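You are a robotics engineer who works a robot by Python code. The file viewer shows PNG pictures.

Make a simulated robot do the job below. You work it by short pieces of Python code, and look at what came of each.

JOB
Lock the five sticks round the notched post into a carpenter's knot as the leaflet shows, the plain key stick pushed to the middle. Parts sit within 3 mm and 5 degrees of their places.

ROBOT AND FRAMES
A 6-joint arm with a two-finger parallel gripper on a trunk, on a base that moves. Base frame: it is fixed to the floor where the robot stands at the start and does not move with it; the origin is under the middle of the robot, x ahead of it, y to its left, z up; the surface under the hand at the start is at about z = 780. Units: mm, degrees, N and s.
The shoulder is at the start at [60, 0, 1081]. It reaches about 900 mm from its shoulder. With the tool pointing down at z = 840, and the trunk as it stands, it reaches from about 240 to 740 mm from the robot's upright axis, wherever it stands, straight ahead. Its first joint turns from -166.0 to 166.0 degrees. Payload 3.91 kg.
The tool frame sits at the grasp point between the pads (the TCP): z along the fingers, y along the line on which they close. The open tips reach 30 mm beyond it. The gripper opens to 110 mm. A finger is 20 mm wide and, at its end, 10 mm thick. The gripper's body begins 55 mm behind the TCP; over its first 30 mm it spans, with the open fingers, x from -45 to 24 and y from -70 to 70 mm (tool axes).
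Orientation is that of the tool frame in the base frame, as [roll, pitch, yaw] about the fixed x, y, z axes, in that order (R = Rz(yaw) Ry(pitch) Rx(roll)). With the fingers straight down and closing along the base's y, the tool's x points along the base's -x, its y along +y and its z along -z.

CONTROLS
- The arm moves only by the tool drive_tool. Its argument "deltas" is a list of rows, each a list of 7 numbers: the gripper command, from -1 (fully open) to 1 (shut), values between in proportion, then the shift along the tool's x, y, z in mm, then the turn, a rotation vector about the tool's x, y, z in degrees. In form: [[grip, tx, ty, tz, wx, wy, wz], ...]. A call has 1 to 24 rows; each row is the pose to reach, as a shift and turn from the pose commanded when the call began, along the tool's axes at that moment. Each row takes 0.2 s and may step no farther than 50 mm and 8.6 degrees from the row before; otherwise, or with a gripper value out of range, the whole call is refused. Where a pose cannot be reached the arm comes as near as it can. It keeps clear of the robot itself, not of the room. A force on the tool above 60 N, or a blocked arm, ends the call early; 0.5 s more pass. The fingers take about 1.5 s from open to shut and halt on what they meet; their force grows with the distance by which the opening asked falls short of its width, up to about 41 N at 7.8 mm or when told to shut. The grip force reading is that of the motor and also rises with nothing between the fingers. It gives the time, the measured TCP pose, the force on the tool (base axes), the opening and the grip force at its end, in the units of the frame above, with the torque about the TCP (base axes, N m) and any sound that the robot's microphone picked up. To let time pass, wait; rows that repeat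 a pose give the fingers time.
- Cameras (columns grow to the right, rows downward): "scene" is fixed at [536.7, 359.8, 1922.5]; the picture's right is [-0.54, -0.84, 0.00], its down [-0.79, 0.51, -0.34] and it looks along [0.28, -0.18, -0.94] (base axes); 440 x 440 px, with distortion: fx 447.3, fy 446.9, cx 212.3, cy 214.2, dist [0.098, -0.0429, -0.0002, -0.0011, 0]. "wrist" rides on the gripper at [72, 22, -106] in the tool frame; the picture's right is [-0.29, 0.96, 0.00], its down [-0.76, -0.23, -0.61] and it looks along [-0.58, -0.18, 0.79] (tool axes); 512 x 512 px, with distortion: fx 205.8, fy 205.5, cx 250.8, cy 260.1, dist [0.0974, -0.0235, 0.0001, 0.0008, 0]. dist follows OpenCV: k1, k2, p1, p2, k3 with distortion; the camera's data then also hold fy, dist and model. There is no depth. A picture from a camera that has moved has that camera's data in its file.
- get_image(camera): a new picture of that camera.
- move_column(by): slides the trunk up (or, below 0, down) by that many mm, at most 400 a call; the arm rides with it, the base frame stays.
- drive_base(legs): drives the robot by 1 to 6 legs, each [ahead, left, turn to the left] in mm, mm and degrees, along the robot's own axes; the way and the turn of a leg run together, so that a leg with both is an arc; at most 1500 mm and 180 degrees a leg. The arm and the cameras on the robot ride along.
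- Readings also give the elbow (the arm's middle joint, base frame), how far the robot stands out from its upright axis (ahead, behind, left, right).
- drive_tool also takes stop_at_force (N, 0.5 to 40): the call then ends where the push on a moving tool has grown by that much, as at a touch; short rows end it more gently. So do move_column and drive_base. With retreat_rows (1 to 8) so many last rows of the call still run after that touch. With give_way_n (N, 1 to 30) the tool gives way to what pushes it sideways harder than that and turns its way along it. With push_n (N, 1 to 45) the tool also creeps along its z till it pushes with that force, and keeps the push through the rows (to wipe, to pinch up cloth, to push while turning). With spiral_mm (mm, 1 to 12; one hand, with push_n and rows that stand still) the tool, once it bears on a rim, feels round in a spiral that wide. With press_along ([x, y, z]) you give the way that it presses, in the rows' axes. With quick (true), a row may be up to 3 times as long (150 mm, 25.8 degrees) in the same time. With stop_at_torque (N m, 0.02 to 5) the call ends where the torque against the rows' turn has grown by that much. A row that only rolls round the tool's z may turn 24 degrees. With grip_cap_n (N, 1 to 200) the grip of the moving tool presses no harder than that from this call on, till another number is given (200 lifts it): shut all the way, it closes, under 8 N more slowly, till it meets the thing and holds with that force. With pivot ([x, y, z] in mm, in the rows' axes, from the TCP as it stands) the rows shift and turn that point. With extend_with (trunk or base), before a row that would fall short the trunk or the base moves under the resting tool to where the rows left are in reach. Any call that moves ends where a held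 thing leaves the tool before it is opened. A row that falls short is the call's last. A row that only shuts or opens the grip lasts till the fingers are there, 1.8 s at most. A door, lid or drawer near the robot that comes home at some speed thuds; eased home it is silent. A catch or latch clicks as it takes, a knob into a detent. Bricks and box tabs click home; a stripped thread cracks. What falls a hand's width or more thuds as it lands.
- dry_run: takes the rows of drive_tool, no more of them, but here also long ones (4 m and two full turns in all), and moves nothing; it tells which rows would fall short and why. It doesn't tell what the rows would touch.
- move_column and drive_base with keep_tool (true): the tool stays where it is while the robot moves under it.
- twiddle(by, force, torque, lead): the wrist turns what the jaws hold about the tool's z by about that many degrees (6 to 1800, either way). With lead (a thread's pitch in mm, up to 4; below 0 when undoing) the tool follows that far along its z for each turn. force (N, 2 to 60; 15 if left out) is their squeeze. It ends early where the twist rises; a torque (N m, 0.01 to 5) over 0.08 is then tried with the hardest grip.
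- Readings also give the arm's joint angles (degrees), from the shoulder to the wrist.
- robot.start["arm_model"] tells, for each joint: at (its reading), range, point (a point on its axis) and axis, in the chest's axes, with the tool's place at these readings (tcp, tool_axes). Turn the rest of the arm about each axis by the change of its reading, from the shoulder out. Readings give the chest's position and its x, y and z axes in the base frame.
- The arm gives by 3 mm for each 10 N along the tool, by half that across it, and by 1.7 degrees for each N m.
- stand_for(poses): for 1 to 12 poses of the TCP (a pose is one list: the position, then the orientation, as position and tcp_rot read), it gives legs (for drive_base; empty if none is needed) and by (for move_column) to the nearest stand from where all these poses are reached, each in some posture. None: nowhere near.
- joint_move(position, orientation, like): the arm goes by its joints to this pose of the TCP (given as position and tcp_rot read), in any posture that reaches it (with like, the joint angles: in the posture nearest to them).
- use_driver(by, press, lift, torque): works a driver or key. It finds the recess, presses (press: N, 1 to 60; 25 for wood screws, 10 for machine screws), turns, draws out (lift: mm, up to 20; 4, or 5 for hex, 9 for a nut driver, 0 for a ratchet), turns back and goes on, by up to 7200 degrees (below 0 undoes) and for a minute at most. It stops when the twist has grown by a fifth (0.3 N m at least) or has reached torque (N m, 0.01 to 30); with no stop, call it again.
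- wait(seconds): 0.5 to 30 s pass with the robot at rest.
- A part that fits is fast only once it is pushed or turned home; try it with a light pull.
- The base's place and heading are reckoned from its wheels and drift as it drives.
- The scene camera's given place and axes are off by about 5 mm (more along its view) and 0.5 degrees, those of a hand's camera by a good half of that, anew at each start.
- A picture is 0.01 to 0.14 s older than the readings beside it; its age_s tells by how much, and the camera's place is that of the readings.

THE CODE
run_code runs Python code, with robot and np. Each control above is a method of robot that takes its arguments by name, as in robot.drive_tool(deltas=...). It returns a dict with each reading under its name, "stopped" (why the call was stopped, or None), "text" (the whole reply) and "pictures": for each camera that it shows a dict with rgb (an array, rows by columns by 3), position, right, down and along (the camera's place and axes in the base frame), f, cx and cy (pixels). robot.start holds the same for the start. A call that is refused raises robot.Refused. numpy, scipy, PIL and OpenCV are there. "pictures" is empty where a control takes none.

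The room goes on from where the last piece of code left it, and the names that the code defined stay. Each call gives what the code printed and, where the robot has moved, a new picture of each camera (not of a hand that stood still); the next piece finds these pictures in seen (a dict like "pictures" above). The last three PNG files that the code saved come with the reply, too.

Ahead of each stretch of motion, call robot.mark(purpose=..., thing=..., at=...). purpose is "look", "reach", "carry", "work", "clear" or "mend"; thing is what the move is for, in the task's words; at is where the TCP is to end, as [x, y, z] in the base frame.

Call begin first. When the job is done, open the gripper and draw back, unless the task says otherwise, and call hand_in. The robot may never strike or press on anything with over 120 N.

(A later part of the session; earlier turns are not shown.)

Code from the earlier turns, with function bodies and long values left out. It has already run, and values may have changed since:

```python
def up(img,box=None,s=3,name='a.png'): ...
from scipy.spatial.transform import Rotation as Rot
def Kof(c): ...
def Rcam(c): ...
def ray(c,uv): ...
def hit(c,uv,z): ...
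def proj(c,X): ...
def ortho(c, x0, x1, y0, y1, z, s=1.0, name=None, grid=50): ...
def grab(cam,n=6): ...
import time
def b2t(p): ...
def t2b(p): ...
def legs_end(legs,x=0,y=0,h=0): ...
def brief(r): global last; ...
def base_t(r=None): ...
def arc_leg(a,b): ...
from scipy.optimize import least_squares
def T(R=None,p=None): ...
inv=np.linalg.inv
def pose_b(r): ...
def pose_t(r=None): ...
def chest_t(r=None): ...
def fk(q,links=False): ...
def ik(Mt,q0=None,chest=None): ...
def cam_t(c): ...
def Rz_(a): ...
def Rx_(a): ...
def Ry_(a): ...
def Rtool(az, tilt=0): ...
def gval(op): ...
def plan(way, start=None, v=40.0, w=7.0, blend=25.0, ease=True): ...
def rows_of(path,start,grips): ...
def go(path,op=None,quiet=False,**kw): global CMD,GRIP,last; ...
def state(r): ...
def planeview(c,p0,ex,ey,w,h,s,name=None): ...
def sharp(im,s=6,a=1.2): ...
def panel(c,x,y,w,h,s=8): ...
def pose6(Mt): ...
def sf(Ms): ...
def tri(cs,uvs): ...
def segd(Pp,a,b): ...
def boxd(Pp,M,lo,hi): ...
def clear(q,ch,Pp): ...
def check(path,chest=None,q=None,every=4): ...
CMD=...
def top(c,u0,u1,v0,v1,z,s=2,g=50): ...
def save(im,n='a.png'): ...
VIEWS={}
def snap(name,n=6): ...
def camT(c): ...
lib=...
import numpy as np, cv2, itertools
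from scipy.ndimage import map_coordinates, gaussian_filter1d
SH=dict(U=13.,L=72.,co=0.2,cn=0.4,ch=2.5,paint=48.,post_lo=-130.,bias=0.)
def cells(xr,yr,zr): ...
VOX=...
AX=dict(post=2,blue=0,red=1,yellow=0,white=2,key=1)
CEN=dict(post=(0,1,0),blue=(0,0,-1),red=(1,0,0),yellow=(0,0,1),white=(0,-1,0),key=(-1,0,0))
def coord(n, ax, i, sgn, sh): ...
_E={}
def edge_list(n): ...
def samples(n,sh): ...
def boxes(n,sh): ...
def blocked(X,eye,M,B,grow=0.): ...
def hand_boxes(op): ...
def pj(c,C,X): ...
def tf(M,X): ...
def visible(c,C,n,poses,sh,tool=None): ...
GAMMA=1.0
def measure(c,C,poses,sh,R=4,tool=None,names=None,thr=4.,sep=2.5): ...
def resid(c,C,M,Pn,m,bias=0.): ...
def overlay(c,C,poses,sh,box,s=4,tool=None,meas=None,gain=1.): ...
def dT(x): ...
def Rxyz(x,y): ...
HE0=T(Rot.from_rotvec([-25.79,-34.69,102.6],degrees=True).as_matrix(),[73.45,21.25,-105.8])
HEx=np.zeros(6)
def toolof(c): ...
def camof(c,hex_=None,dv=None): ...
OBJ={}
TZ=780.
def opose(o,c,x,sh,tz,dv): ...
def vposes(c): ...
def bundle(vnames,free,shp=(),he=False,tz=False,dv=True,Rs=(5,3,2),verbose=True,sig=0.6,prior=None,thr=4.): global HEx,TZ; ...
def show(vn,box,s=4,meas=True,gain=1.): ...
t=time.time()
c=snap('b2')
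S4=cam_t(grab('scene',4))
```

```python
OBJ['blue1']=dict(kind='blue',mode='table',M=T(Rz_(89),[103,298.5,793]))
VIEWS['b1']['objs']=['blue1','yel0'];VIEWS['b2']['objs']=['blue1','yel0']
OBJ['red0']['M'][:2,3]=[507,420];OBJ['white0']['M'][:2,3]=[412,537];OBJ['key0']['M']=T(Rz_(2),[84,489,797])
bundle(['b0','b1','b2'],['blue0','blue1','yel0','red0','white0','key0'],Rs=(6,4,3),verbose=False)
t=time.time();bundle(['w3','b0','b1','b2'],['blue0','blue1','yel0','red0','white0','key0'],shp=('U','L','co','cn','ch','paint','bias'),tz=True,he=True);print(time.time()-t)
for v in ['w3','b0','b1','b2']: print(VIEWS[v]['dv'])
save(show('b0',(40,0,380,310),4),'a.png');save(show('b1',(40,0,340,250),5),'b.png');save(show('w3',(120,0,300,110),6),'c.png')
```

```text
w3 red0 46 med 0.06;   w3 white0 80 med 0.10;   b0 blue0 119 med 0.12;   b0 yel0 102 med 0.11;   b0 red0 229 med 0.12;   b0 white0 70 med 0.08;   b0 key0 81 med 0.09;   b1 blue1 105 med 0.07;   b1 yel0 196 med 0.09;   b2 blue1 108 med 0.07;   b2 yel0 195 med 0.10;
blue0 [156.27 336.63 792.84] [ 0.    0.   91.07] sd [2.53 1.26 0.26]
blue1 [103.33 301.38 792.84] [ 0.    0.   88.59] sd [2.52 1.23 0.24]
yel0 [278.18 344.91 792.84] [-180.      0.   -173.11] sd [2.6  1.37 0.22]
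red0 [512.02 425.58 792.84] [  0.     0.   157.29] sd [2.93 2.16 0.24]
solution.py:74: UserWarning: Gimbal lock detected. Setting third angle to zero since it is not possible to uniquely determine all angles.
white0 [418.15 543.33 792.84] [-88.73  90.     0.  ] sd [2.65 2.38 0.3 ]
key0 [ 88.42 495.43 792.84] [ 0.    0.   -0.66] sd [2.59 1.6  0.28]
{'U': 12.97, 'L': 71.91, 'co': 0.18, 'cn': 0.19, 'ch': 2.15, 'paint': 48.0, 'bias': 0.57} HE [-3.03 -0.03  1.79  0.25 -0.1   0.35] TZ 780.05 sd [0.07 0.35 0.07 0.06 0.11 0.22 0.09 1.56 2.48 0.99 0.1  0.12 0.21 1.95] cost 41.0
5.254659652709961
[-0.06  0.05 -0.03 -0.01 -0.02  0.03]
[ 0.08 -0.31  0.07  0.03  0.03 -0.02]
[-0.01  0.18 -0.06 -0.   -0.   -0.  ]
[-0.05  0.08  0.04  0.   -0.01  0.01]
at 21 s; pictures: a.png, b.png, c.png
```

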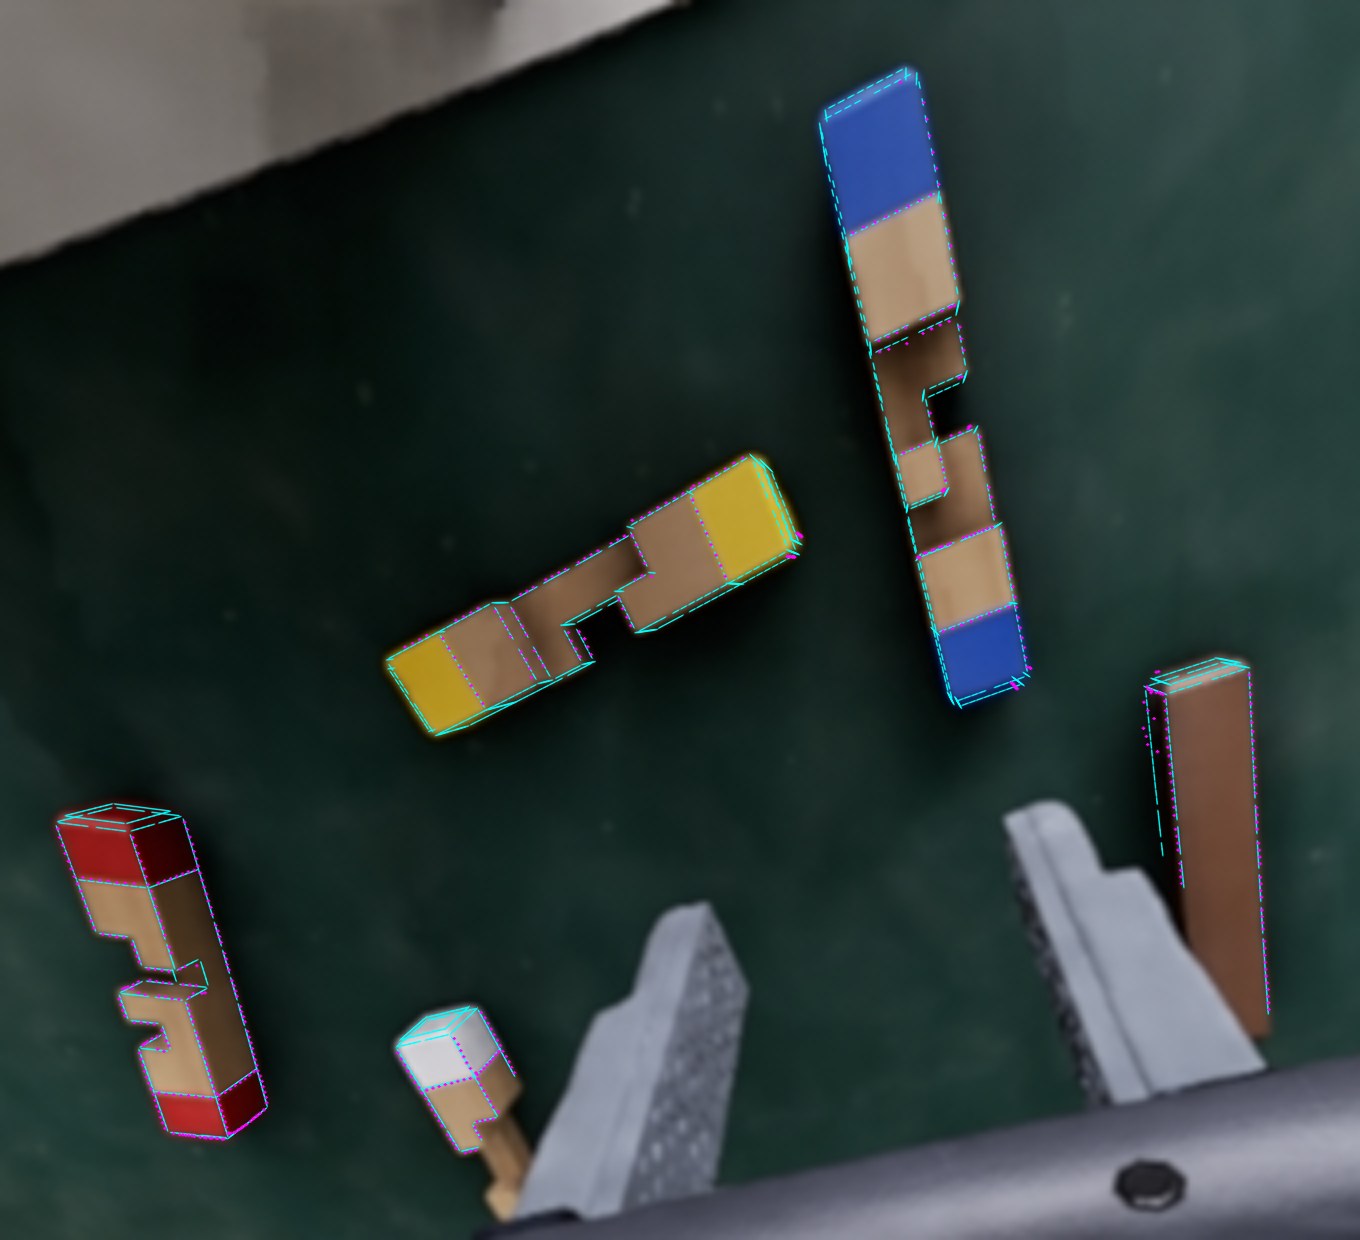

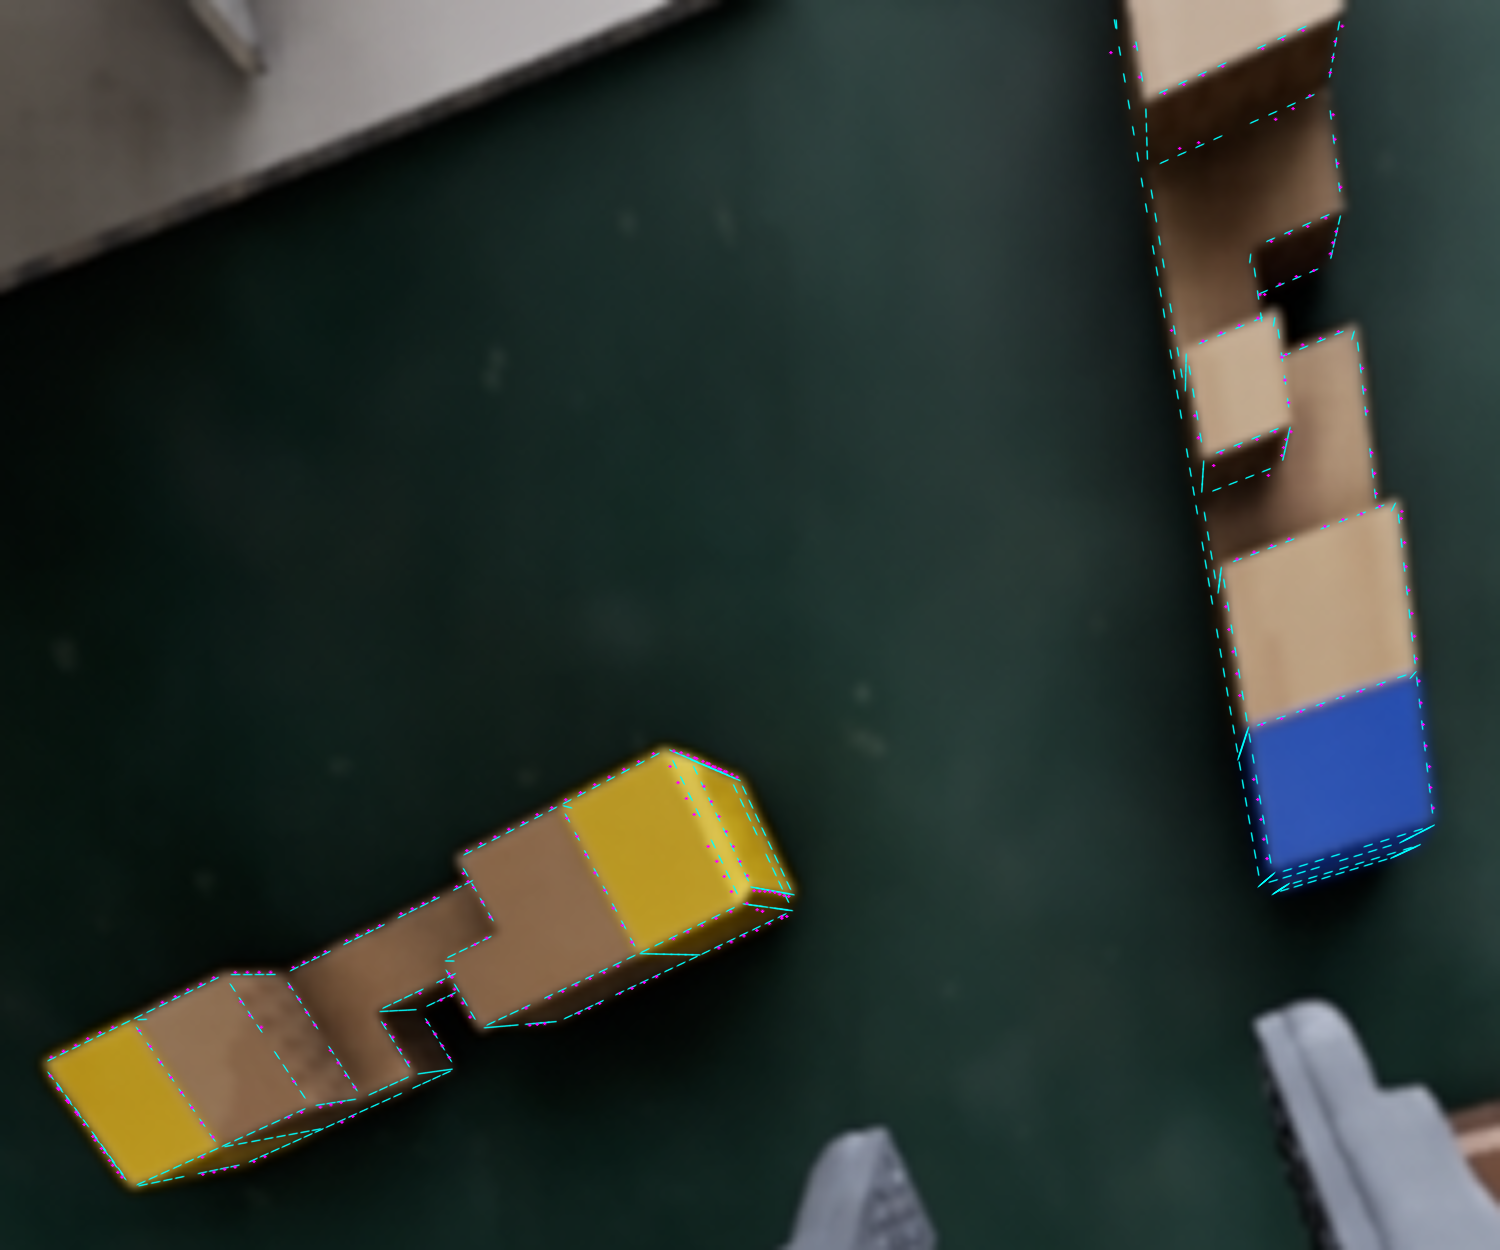

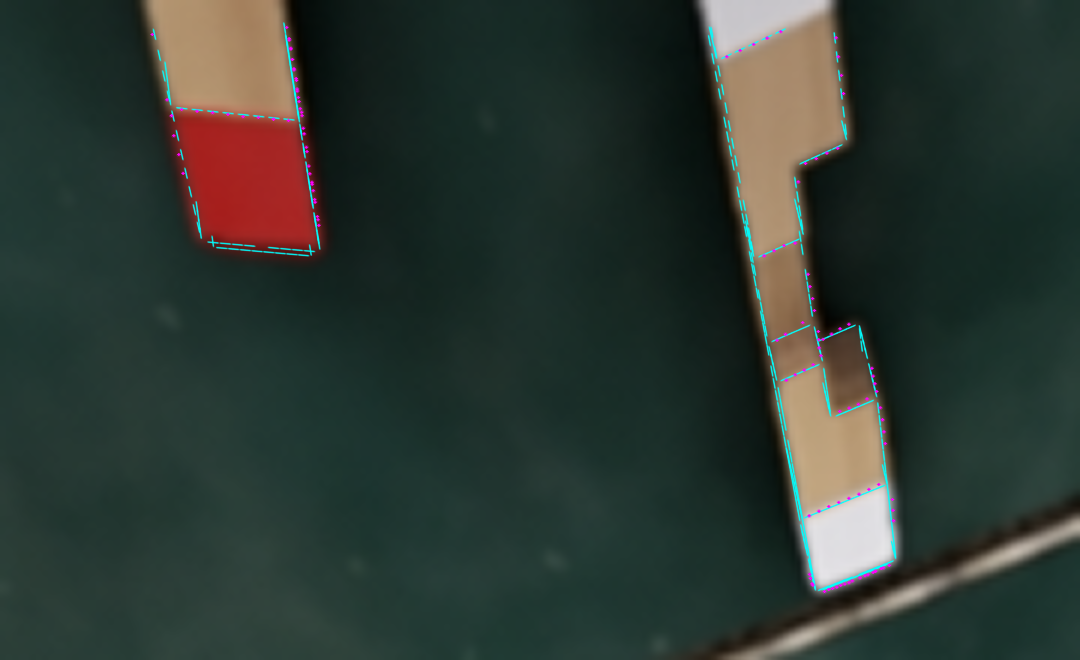

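```python
import warnings;warnings.filterwarnings('ignore')
SH.update(U=13.,L=72.,paint=48.)
def fingers(c,box,s=8):
    C=inv(toolof(c)@dT(c.get('dv',np.zeros(6))))@camof(c);x0,y0,x1,y1=box
    im=cv2.resize(c['rgb'][y0:y1,x0:x1],None,fx=s,fy=s,interpolation=cv2.INTER_CUBIC)
    for sg in(-1,1):
        h=sg*c['op']/2;pts=pj(c,C,np.array([[10,h,-30],[10,h,30],[-10,h,30],[-10,h,-10]]))
        cv2.polylines(im,[np.round(((pts-[x0,y0]+.5)*s-.5)*16).astype(np.int32)],False,(0,255,255),1,cv2.LINE_AA,4)
    return im
save(np.vstack([fingers(VIEWS['b2'],(160,180,380,310),6),fingers(VIEWS['w3'],(160,180,380,310),6)]))
def grasp_in_piece(axis_dir,off,tilt,up=(0,0,1),h=21.5):
    # tool pose in the piece frame: TCP over the point off*axis_dir; camera toward the middle; tilt<0 leans the wrist outward
    a=np.array(axis_dir,float);z=np.array(up,float)
    return T(np.c_[a,np.cross(z,a),z]@Rtool(0,tilt),a*off+z*h)
Gb=grasp_in_piece([1,0,0],58,-20,h=22)
Mg=OBJ['blue1']['M']@Gb;Mpre=Mg@T(None,[0,0,-35])
check(plan([Mpre,Mg]),every=1)
```

```text
0 [149. 401. 871.] [-30.  78.  40.  10.  79.  27.] leaflet up 114  
1 [130. 388. 861.] [-33.  79.  40.  11.  77.  29.] leaflet fore 105  
2 [111. 374. 846.] [-35.  81.  40.  12.  76.  31.] leaflet fore 91  
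3 [105. 364. 827.] [-36.  82.  41.  12.  74.  32.] leaflet fore 78  
4 [105. 359. 815.] [-36.  83.  41.  13.  72.  31.] leaflet fore 72
at 21 s; pictures: a.png
```

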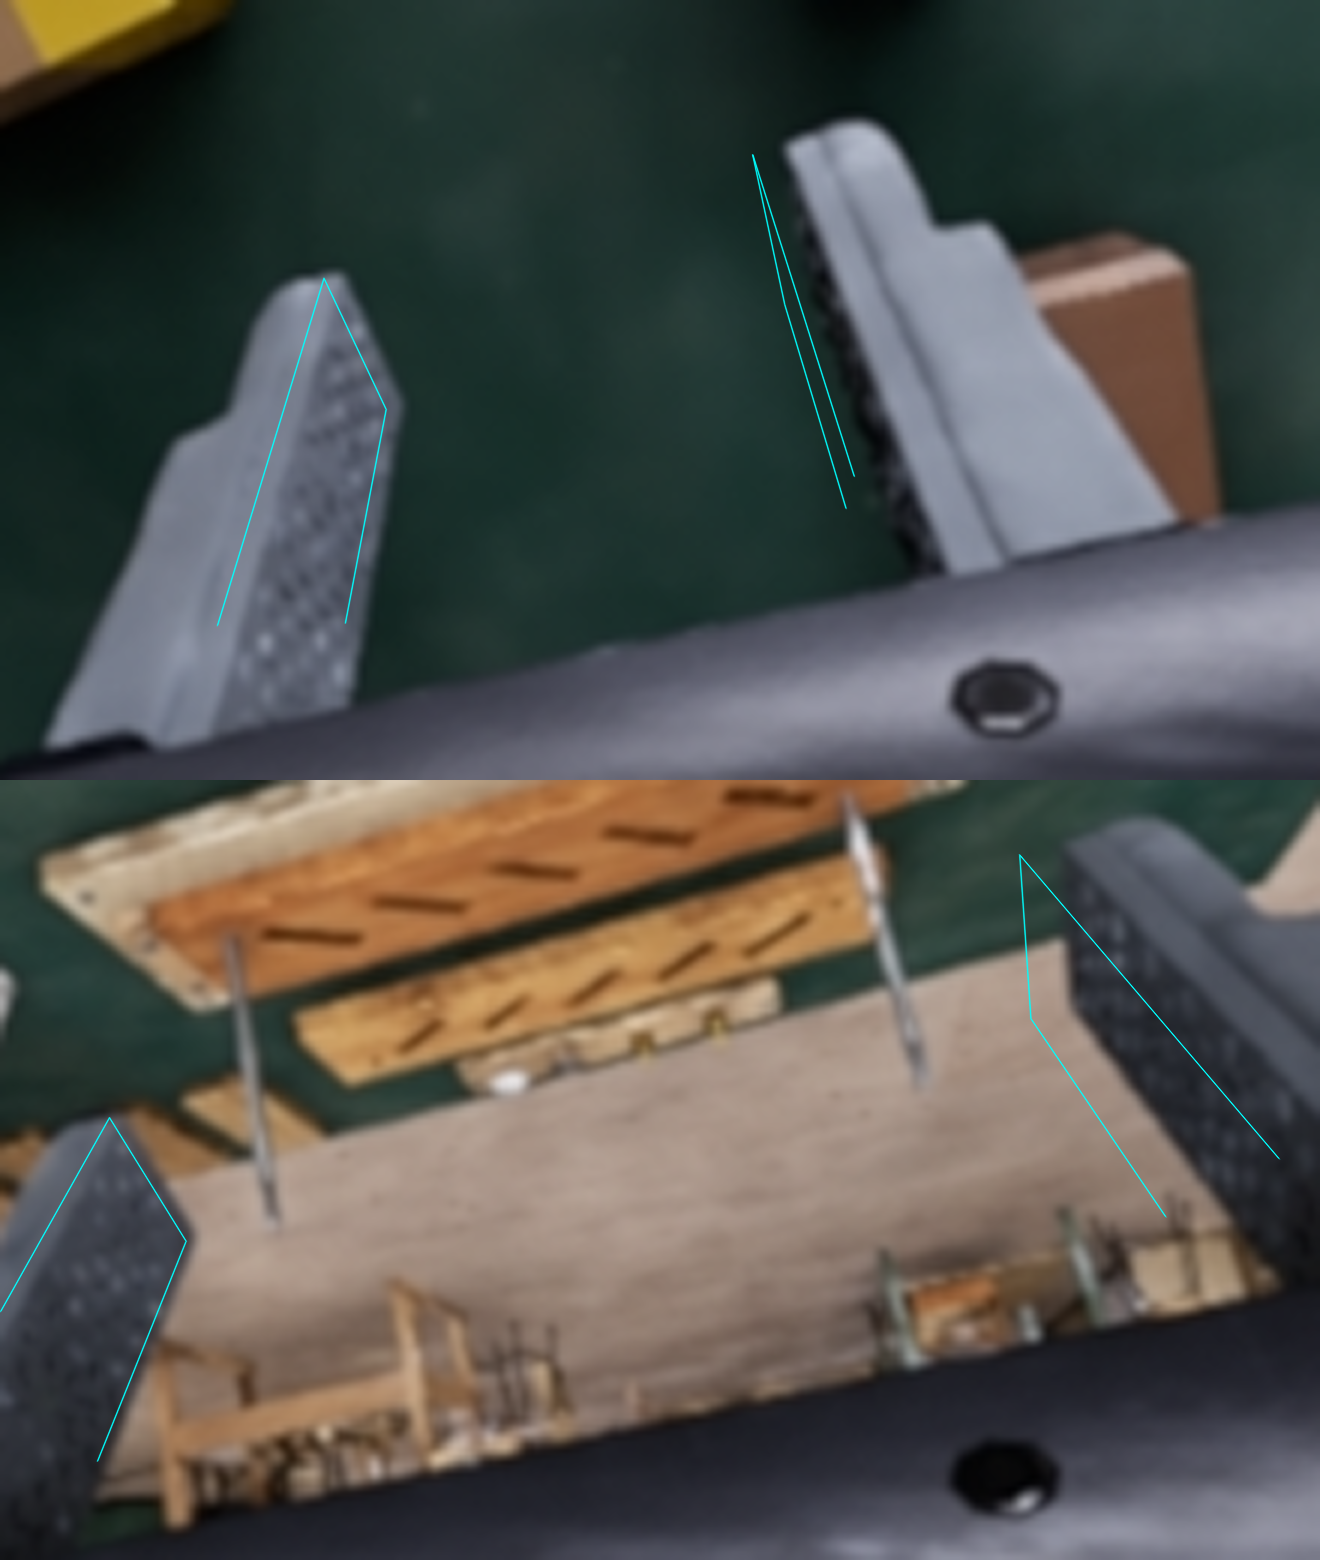

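```python
FP=np.array([(10,26.25,30),(10,-26.25,30),(-10,-26.25,30),(10,55,30),(-10,55,30),(10,-55,30),(-10,-55,30)],float)
FU=(np.array([(787,148),(343,274),(402,404),(1065,65),(1072,228),(122,340),(195,461)],float)+.5)/6-.5+[160,180]
def HEof(h):
    C=HE0.copy();C[:3,3]+=h[:3];C[:3,:3]=Rot.from_rotvec(np.radians(h[3:])).as_matrix()@C[:3,:3];return C
c=VIEWS['b2']
s=least_squares(lambda x:(pj(c,HEof(np.r_[x,HEx[3:]]),FP)-FU).ravel(),np.zeros(3));print(s.x,s.fun)
import inspect
HEP=np.r_[s.x,0,0,0];HES=np.array([.5,.35,.6,.3,.3,.3])
def bundle(vnames,free,shp=(),he=False,tz=False,dv=True,Rs=(5,3,2),verbose=True,sig=0.4,prior=None,thr=4.):
    global HEx,TZ,COV
    vs=[VIEWS[v] for v in vnames]
    for it,R in enumerate(Rs):
        for c in vs:
            c.setdefault('dv',np.zeros(6))
            c['meas']=measure(c,camof(c),vposes(c),SH,R,toolof(c),[OBJ[k]['kind'] for k in c['objs'] if k not in c.get('skip',())],thr=thr)
        x0=np.r_[np.zeros(6*len(free)),[SH[k] for k in shp],HEx if he else [],[TZ] if tz else [],np.concatenate([c['dv'] for c in vs]) if dv else []]
        cache={}
        def un(x):
            i=6*len(free);xo={k:x[6*j:6*j+6] for j,k in enumerate(free)}
            sh=dict(SH);sh.update(zip(shp,x[i:i+len(shp)]));i+=len(shp)
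            h=x[i:i+6] if he else HEx;i+=6*he
            z=x[i] if tz else TZ;i+=tz
            return xo,sh,h,z,(x[i:].reshape(-1,6) if dv else np.array([c['dv'] for c in vs]))
        def f(x,rep=False):
            xo,sh,h,z,d=un(x);out=[];key=tuple(sh.values())
            for vn,c,dd in zip(vnames,vs,d):
                C=camof(c,h,dd)
                for k in c['objs']:
                    o=OBJ[k];n=o['kind']
                    if n not in c['meas']: continue
                    if (n,key) not in cache: cache[n,key]=samples(n,sh)[0]
                    m=c['meas'][n];e=resid(c,C,opose(o,c,xo.get(k,np.zeros(6)),sh,z,dd),cache[n,key],m,sh['bias'])
                    if rep: m['res']=e
                    if rep and verbose and len(e): print(' ',vn,k,len(e),'%.2f'%np.median(np.abs(e)),end=';')
                    s0=0.12*R
                    out.append(m['w']*np.sign(e)*s0*np.sqrt(np.log1p((e/s0)**2))/sig)
            for k in free:
                out.append(xo[k]/50)
                if prior and k in prior:
                    Mp,sg=prior[k];D=inv(Mp)@OBJ[k]['M']@dT(xo[k]);out.append(np.r_[D[:3,3],Rot.from_matrix(D[:3,:3]).as_rotvec(degrees=True)]/sg)
            out.append((x[6*len(free):6*len(free)+len(shp)]-x0[6*len(free):6*len(free)+len(shp)])/5)
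            if he:
                out.append(h/np.array([2.5,2.5,2.5,.3,.3,.3]));out.append((pj(vs[0],HEof(h),FP)-FU).ravel()/0.8)
            if dv: out.append((d/np.array([.3,.3,.3,.07,.07,.07])).ravel())
            return np.concatenate(out)
        s=least_squares(f,x0,method='lm',max_nfev=25*len(x0),xtol=1e-6,ftol=1e-6)
        if it==len(Rs)-1: f(s.x,True)
        xo,sh,h,z,d=un(s.x);SH.update(sh);HEx=np.array(h);TZ=z
        for c,dd in zip(vs,d): c['dv']=dd.copy()
        for k in free:
            o=OBJ[k];o['M']=opose(o,None,xo[k],SH,TZ,None) if o['mode']=='table' else o['M']@dT(xo[k])
    COV=np.linalg.pinv(s.jac.T@s.jac);sd=np.sqrt(np.diag(COV))
    if verbose:
        print()
        for j,k in enumerate(free): print(k,OBJ[k]['M'][:3,3],Rot.from_matrix(OBJ[k]['M'][:3,:3]).as_euler('xyz',degrees=True),'sd',sd[6*j:6*j+6][[0,1,5] if OBJ[k]['mode']=='table' else slice(None)])
        i=6*len(free)
        if shp or he or tz: print({k:round(float(SH[k]),2) for k in shp},'HE',HEx,'TZ',round(TZ,2),'sd',sd[i:i+len(shp)+6*he+tz],'cost',round(s.cost,1))
bundle(['w3','b0','b1'],['blue0','blue1','yel0','red0','white0','key0'],shp=('co','cn','ch','bias'),tz=True,he=True,Rs=(3,2))
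Mg=OBJ['blue1']['M']@Gb;print(Mg)
```

```text
[-4.43 -3.51  5.27] [-0.26 -0.35 -0.2  -0.01  0.36  0.81 -0.1  -0.45  0.    0.72 -0.22 -0.79  0.54  0.18]
  w3 red0 47 0.07;  w3 white0 80 0.11;  b0 blue0 111 0.12;  b0 yel0 111 0.10;  b0 red0 229 0.12;  b0 white0 85 0.08;  b0 key0 67 0.08;  b1 blue1 104 0.07;  b1 yel0 196 0.09;
blue0 [159.94 336.77 790.54] [ 0.    0.   91.21] sd [0.39 0.36 0.14]
blue1 [107.   301.39 790.54] [ 0.    0.   88.72] sd [0.41 0.38 0.14]
yel0 [281.8  345.33 790.54] [-180.      0.   -172.97] sd [0.37 0.38 0.11]
red0 [515.66 426.64 790.54] [  0.     0.   157.48] sd [0.52 0.68 0.14]
white0 [421.35 544.24 790.54] [-88.84  90.     0.  ] sd [0.46 0.62 0.2 ]
key0 [ 91.78 492.22 790.54] [ 0.    0.   -0.59] sd [0.43 0.53 0.2 ]
{'co': 0.22, 'cn': 0.2, 'ch': 2.24, 'bias': 0.61} HE [-4.19 -3.47  3.85  0.28  0.05  0.24] TZ 777.77 sd [0.05 0.04 0.1  0.07 0.41 0.29 0.47 0.07 0.09 0.1  0.61] cost 85.9
[[ -0.02  -1.    -0.01 108.29]
 [ -0.94   0.02  -0.34 359.38]
 [  0.34   0.    -0.94 812.54]
 [  0.     0.     0.     1.  ]]
at 21 s; pictures: none, as the robot has not moved
```

```python
Gb=grasp_in_piece([1,0,0],58,-20,h=23)
Mg=OBJ['blue1']['M']@Gb;Mpre=Mg@T(None,[0,0,-33])
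robot.mark(purpose='reach',thing='blue stick',at=list(t2b(Mg[:3,3])))
r=go(plan([Mpre]));c=snap('b3');c['objs']=['blue1','yel0']
old=OBJ['blue1']['M'].copy()
bundle(['b3'],['blue1','yel0'],tz=True,dv=False)
save(show('b3',(40,0,340,260),4))
if np.linalg.norm(old[:2,3]-OBJ['blue1']['M'][:2,3])<3 and len(c['meas']['blue']['idx'])>60:
    r=go(plan([Mg],v=10),stop_at_force=6)
    c=snap('b4');c['objs']=['blue1','yel0'];bundle(['b4'],['blue1','yel0'],tz=True,dv=False)
    print(inv(toolof(c))@OBJ['blue1']['M'])
```

```text
t 22.0 pos [107.  372.5 842.4] err [-1.6  1.8 -2.2] rot err [ 0.2  -0.   -0.22] F [0.1 0.4 0.9] Tq [0.   0.   0.04] op 52.5 gf 0.0 q [-35.   80.8  40.5  12.   75.1  31.5]
   joints allow a turn about the tool's z of [140.0, -200.0]
  b3 blue1 118 0.09;  b3 yel0 102 0.08;
blue1 [106.66 300.92 791.71] [ 0.    0.   88.61] sd [0.05 0.06 0.06]
yel0 [281.66 344.74 791.71] [-180.      0.   -173.07] sd [0.17 0.06 0.07]
{} HE [-4.19 -3.47  3.85  0.28  0.05  0.24] TZ 778.93 sd [0.15] cost 14.0
t 23.9 pos [107.2 359.9 812.8] err [-1.1  0.5 -0.7] rot err [ 0.2  -0.   -0.22] F [-0.  -0.5  0.6] Tq [-0.03 -0.02  0.02] op 52.5 gf 0.0 q [-35.7  83.1  41.6  12.4  71.6  31.3]
   joints allow a turn about the tool's z of [140.0, -200.0]
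  b4 blue1 115 0.09;  b4 yel0 86 0.12;
blue1 [106.41 302.32 791.99] [ 0.    0.   88.62] sd [0.05 0.06 0.06]
yel0 [281.16 346.12 791.99] [-180.      0.   -173.06] sd [0.17 0.07 0.09]
{} HE [-4.19 -3.47  3.85  0.28  0.05  0.24] TZ 779.21 sd [0.13] cost 11.8
[[-0.94  0.    0.34 47.98]
 [ 0.    1.    0.   -0.71]
 [-0.34  0.   -0.94 41.15]
 [ 0.    0.    0.    1.  ]]
at 24 s; pictures: scene, wrist, a.png
```

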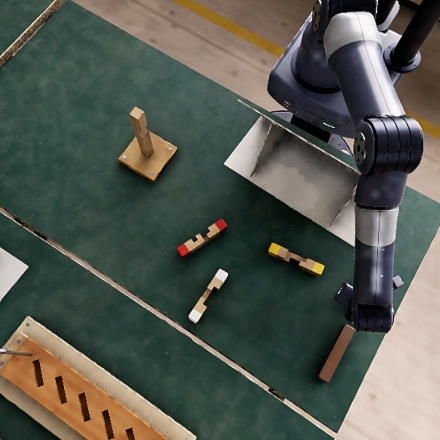

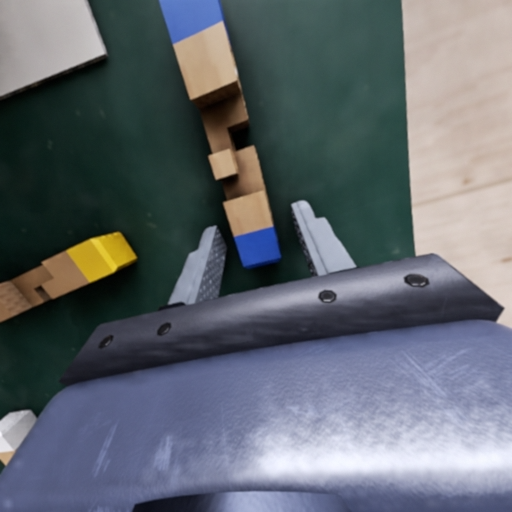

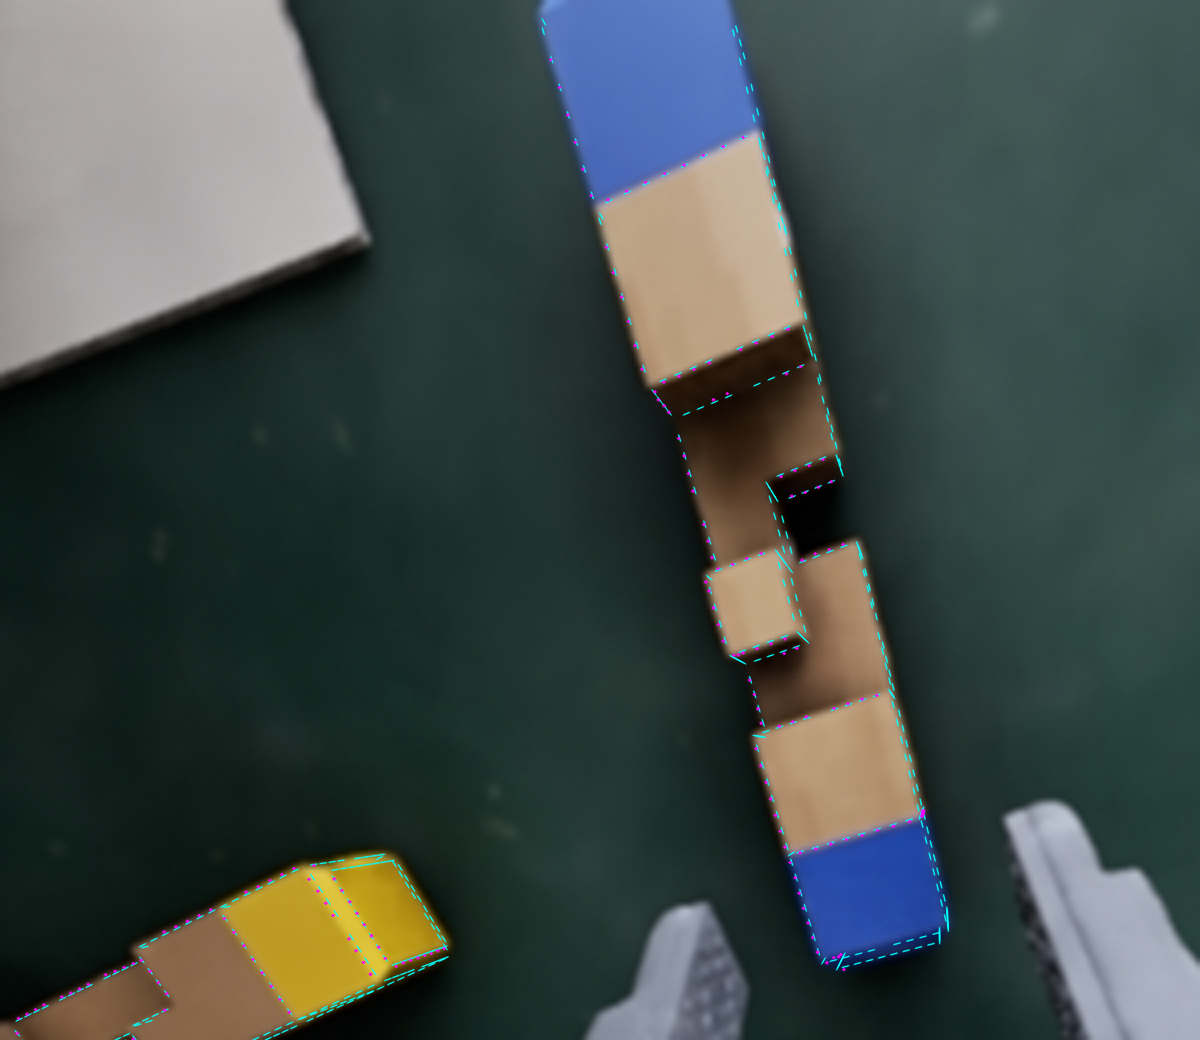

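```python
def grip(op,n=1,**kw): return go([CMD.copy()]*n,op=op,**kw)
r=grip(0)
c=snap('b5');OBJ['blueH']=dict(kind='blue',mode='held',M=inv(toolof(c))@OBJ['blue1']['M']);c['objs']=['blueH'];bundle(['b5'],['blueH'],dv=False)
path=plan([T(CMD[:3,:3],CMD[:3,3]+[0,15,70]),T(Rtool(80,-20),[220,430,990]),T(Rtool(35,-20),[600,430,1075]),T(Rtool(0,-20),[840,250,1070])])
check(path)
if 20<r['opening']<27:
    robot.mark(purpose='carry',thing='blue stick',at=list(t2b([835,287,938])))
    r=go(path);c=snap('b6')
```

```text
t 24.6 pos [107.4 359.7 812.7] err [-0.9  0.3 -0.8] rot err [ 0.1  -0.19 -0.15] F [0.2 0.6 0.7] Tq [ 0.01  0.03 -0.04] op 25.0 gf 40.7 q [-35.7  83.2  41.5  12.4  71.8  31.4]
   mean force [0.14, -0.16, -0.44]
   joints allow a turn about the tool's z of [140.0, -200.0]
  b5 blueH 105 0.10;
blueH [47.98 -0.25 41.1 ] [-179.9    19.74 -179.83] sd [0.07 0.07 0.2  0.32 0.27 0.09]
0 [108. 363. 830.] [-35.  82.  42.  12.  73.  31.] leaflet fore 81  
4 [174. 407. 946.] [-28.  69.  46.  11.  82.  31.] leaflet up 147  
8 [ 307.  430. 1009.] [-14.  58.  57.  11.  82.  31.] leaflet up 170  
12 [ 461.  430. 1044.] [ 4. 51. 63. 11. 83. 32.] leaflet up 182  
16 [ 611.  420. 1074.] [21. 50. 59. 12. 87. 34.] leaflet hand 185  
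20 [ 737.  327. 1072.] [39. 46. 67. 12. 83. 33.] leaflet hand 168  
24 [ 840.  250. 1070.] [54. 48. 65. 12. 84. 33.] leaflet up 205  
t 31.2 pos [ 839.2  250.6 1068.8] err [-0.8  0.6 -1.2] rot err [0.09 0.1  0.07] F [0.2 0.  0.2] Tq [ 0.01 -0.04 -0.01] op 25.0 gf 41.0 q [53.6 47.4 65.1 11.8 84.  33.2]
   joints allow a turn about the tool's z of [130.0, -200.0]
at 31 s; pictures: scene, wrist
```

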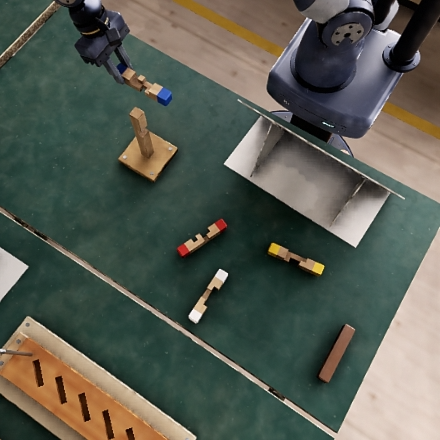

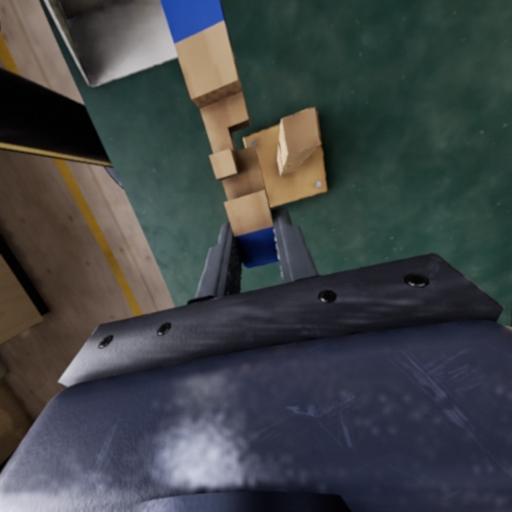

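```python
def ccam(c):
    C=camof(c);d=dict(c);d['position']=C[:3,3];d['right'],d['down'],d['along']=C[:3,:3].T;return d
c=VIEWS['b6']
save(np.hstack([top(ccam(c),700,850,220,380,1000,4,10),top(ccam(c),700,850,220,380,794,4,10)]))
up(c['rgb'],(230,90,340,215),9,'b.png')
```

```text
at 31 s; pictures: a.png, b.png
```

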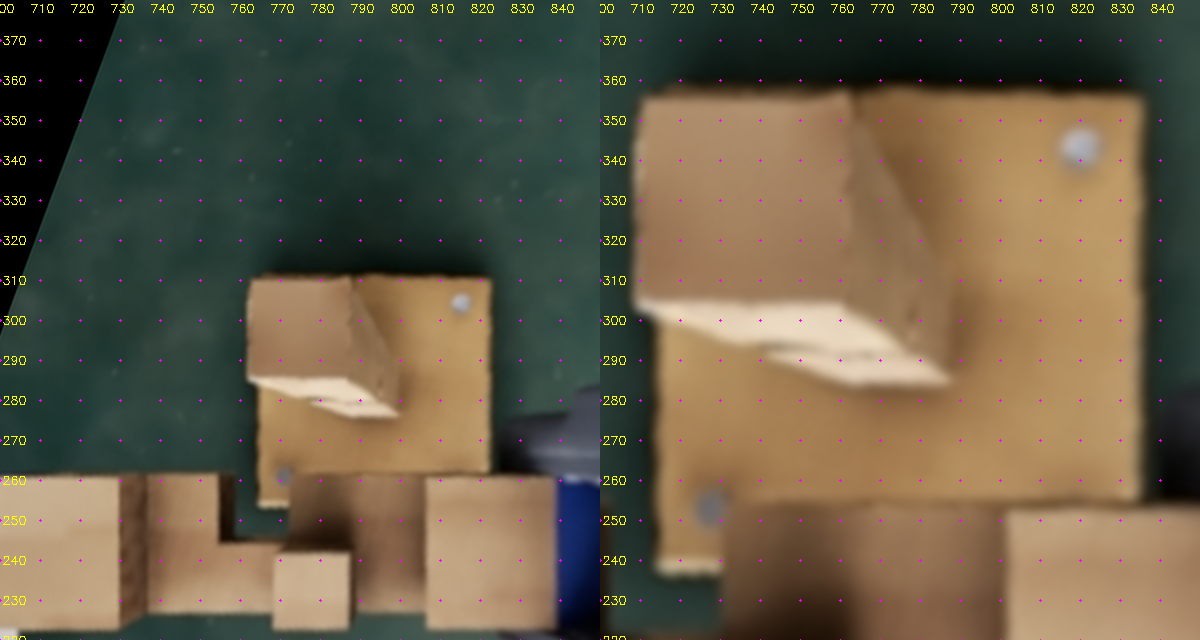

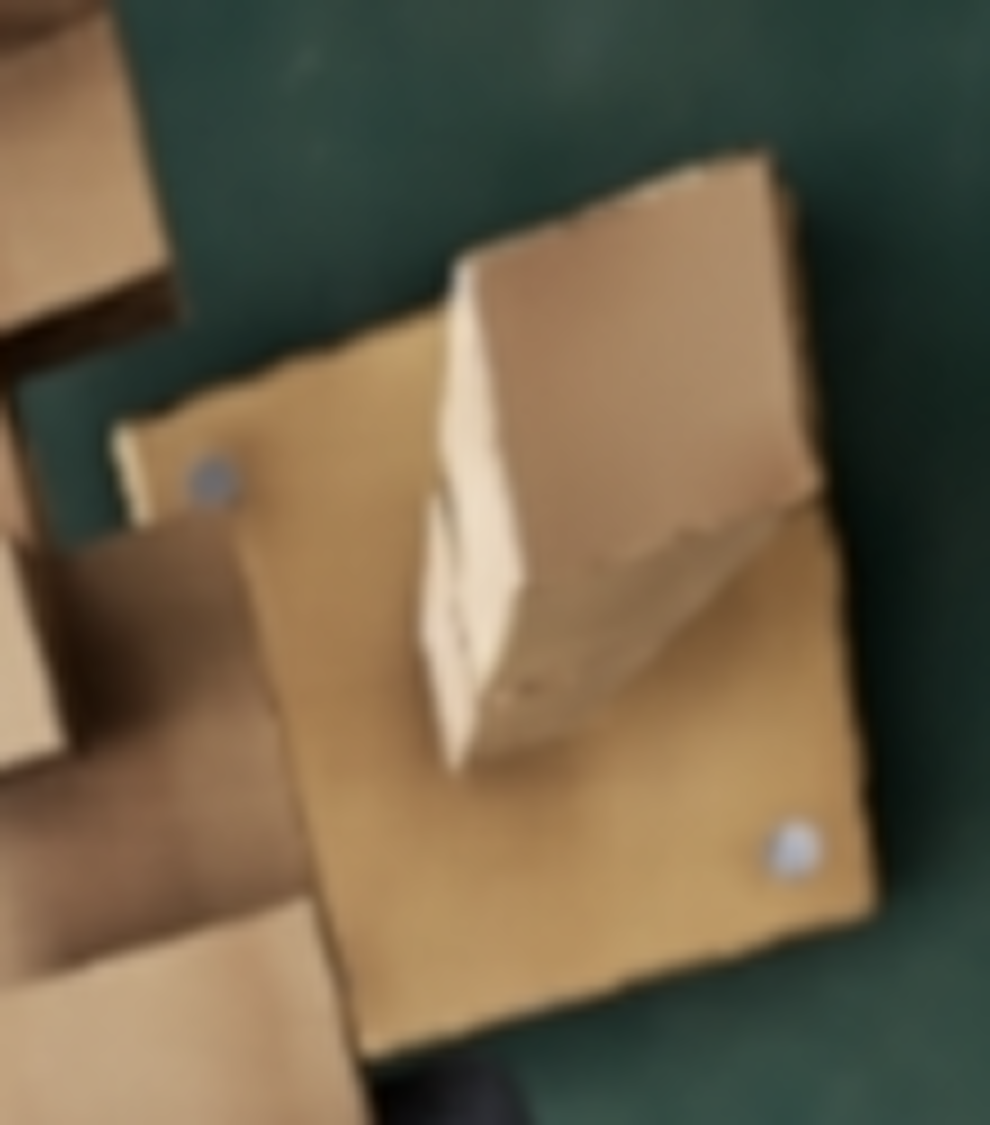

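```python
SH['post_lo']=-134.
OBJ['post']=dict(kind='post',mode='free',M=T(Rz_(0.3),[774.5,298,928]))
def knot(): return OBJ['post']['M']@T(None,[0,-13,0])
def home(n,off=(0,0,0)): return knot()@T(None,np.array(CEN[n])*13.+np.array(off,float))
Mt=home('blue',[0,-60,0])@inv(OBJ['blueH']['M'])
r=go(plan([Mt]));c=snap('b7');c['objs']=['blueH','post'];VIEWS['b6']['objs']=['blueH','post']
save(show('b7',(150,0,450,280),4))
```

```text
t 32.5 pos [833.2 225.1 934.7] err [-0.7 -0.7 -2.8] rot err [ 0.04  0.36 -0.36] F [ 0.3 -0.   0.4] Tq [ 0.01 -0.03  0.01] op 25.0 gf 40.4 q [55.4 57.7 72.9 12.2 66.6 27.8]
   joints allow a turn about the tool's z of [140.0, -200.0]
at 33 s; pictures: scene, wrist, a.png
```

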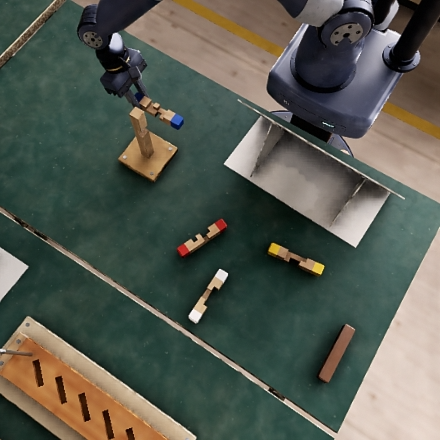

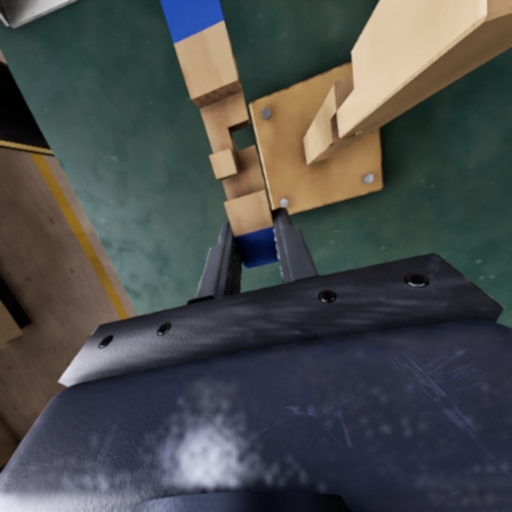

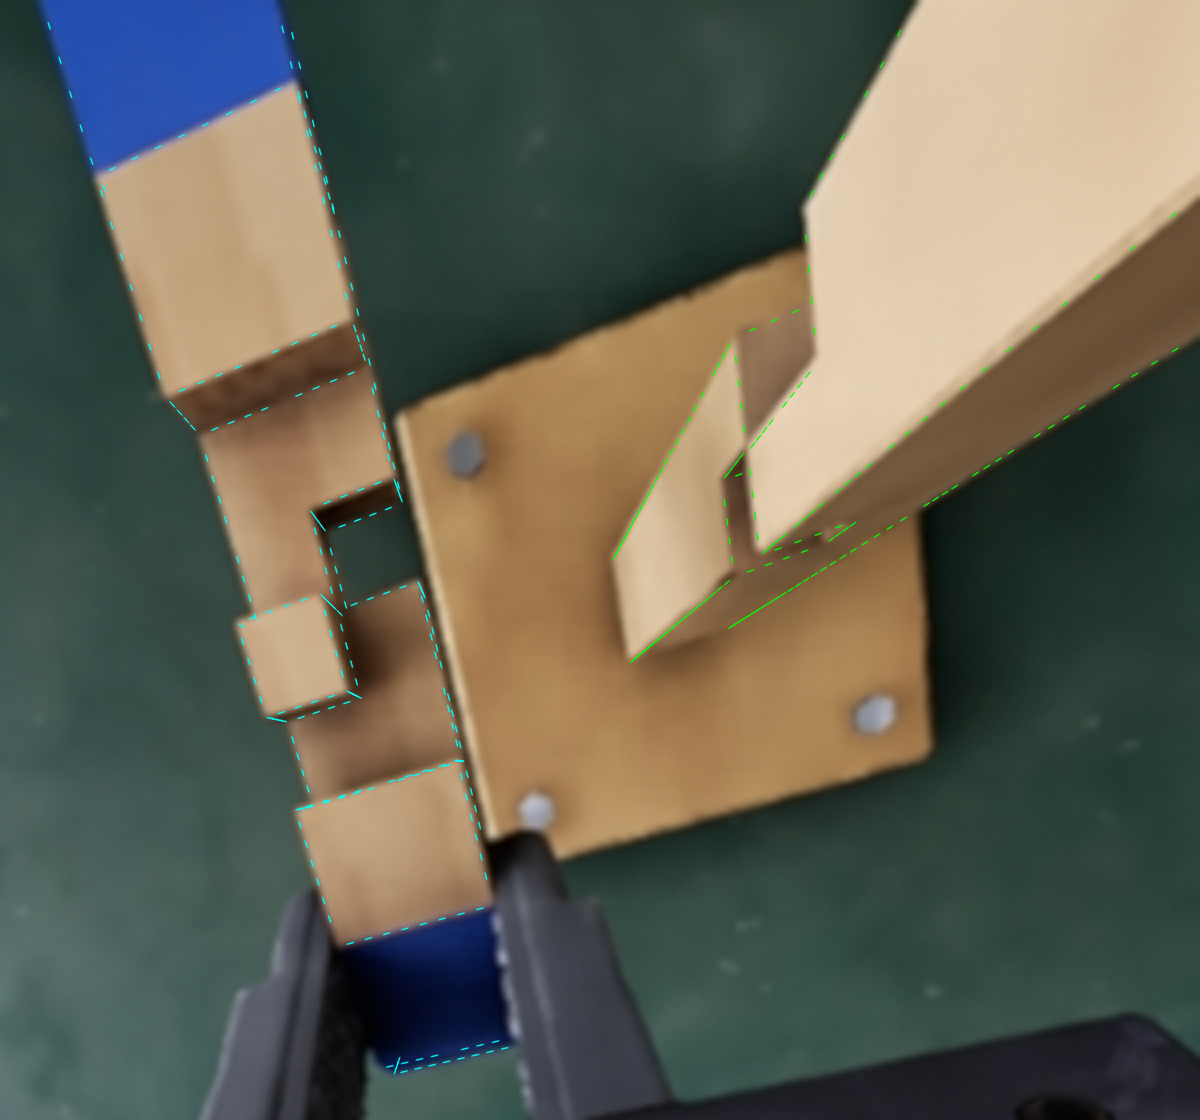

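```python
_sh=dict(SH);lib=lib.replace("return sh['L'] if i>0 else sh['post_lo']","return sh['post_hi'] if i>0 else sh['post_lo']");exec(lib);SH.update(_sh);SH['post_hi']=72.
def v6(D): return np.r_[D[:3,3],Rot.from_matrix(D[:3,:3]).as_rotvec(degrees=True)]
def rel(vn,n):
    p=vposes(VIEWS[vn]);return inv(p['post']@T(None,(np.array(CEN[n])-CEN['post'])*13.))@p[n]
bundle(['b7'],['blueH','post'],dv=False,shp=('post_hi',));print(v6(rel('b7','blue')))
bundle(['b5','b6','b7'],['blueH','post'],shp=('post_hi','co','cn','bias'));print(v6(rel('b7','blue')),VIEWS['b6']['dv'],VIEWS['b7']['dv'])
save(show('b7',(150,0,512,280),4));save(show('b6',(200,80,340,220),8),'b.png')
```

```text
b7 blueH 106 0.07;  b7 post 153 0.14;
blueH [47.98 -0.31 41.09] [ 179.88   19.77 -179.92] sd [0.06 0.07 0.18 0.33 0.23 0.08]
post [774.33 298.31 926.92] [-0.06  0.21 -0.08] sd [0.05 0.1  0.4  0.12 0.07 0.1 ]
{'post_hi': 73.74} HE [-4.19 -3.47  3.85  0.28  0.05  0.24] TZ 779.21 sd [0.49] cost 21.4
[  0.85 -59.81   0.75  -0.11   0.18   0.11]
  b5 blueH 103 0.10;  b6 blueH 106 0.08;  b6 post 133 0.16;  b7 blueH 106 0.08;  b7 post 152 0.11;
blueH [48.03 -0.31 40.92] [ 180.     19.91 -179.93] sd [0.04 0.05 0.14 0.21 0.15 0.06]
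post [774.44 297.83 927.51] [ 0.    0.21 -0.04] sd [0.26 0.28 0.74 0.1  0.09 0.12]
{'post_hi': 73.37, 'co': 0.31, 'cn': 0.17, 'bias': 0.68} HE [-4.19 -3.47  3.85  0.28  0.05  0.24] TZ 779.21 sd [0.56 0.05 0.03 0.09] cost 47.7
[  0.68 -59.51   0.27  -0.04   0.02   0.09] [ 0.    0.15 -0.12 -0.    0.02  0.02] [-0.   -0.15  0.12 -0.01 -0.02 -0.02]
at 33 s; pictures: a.png, b.png
```

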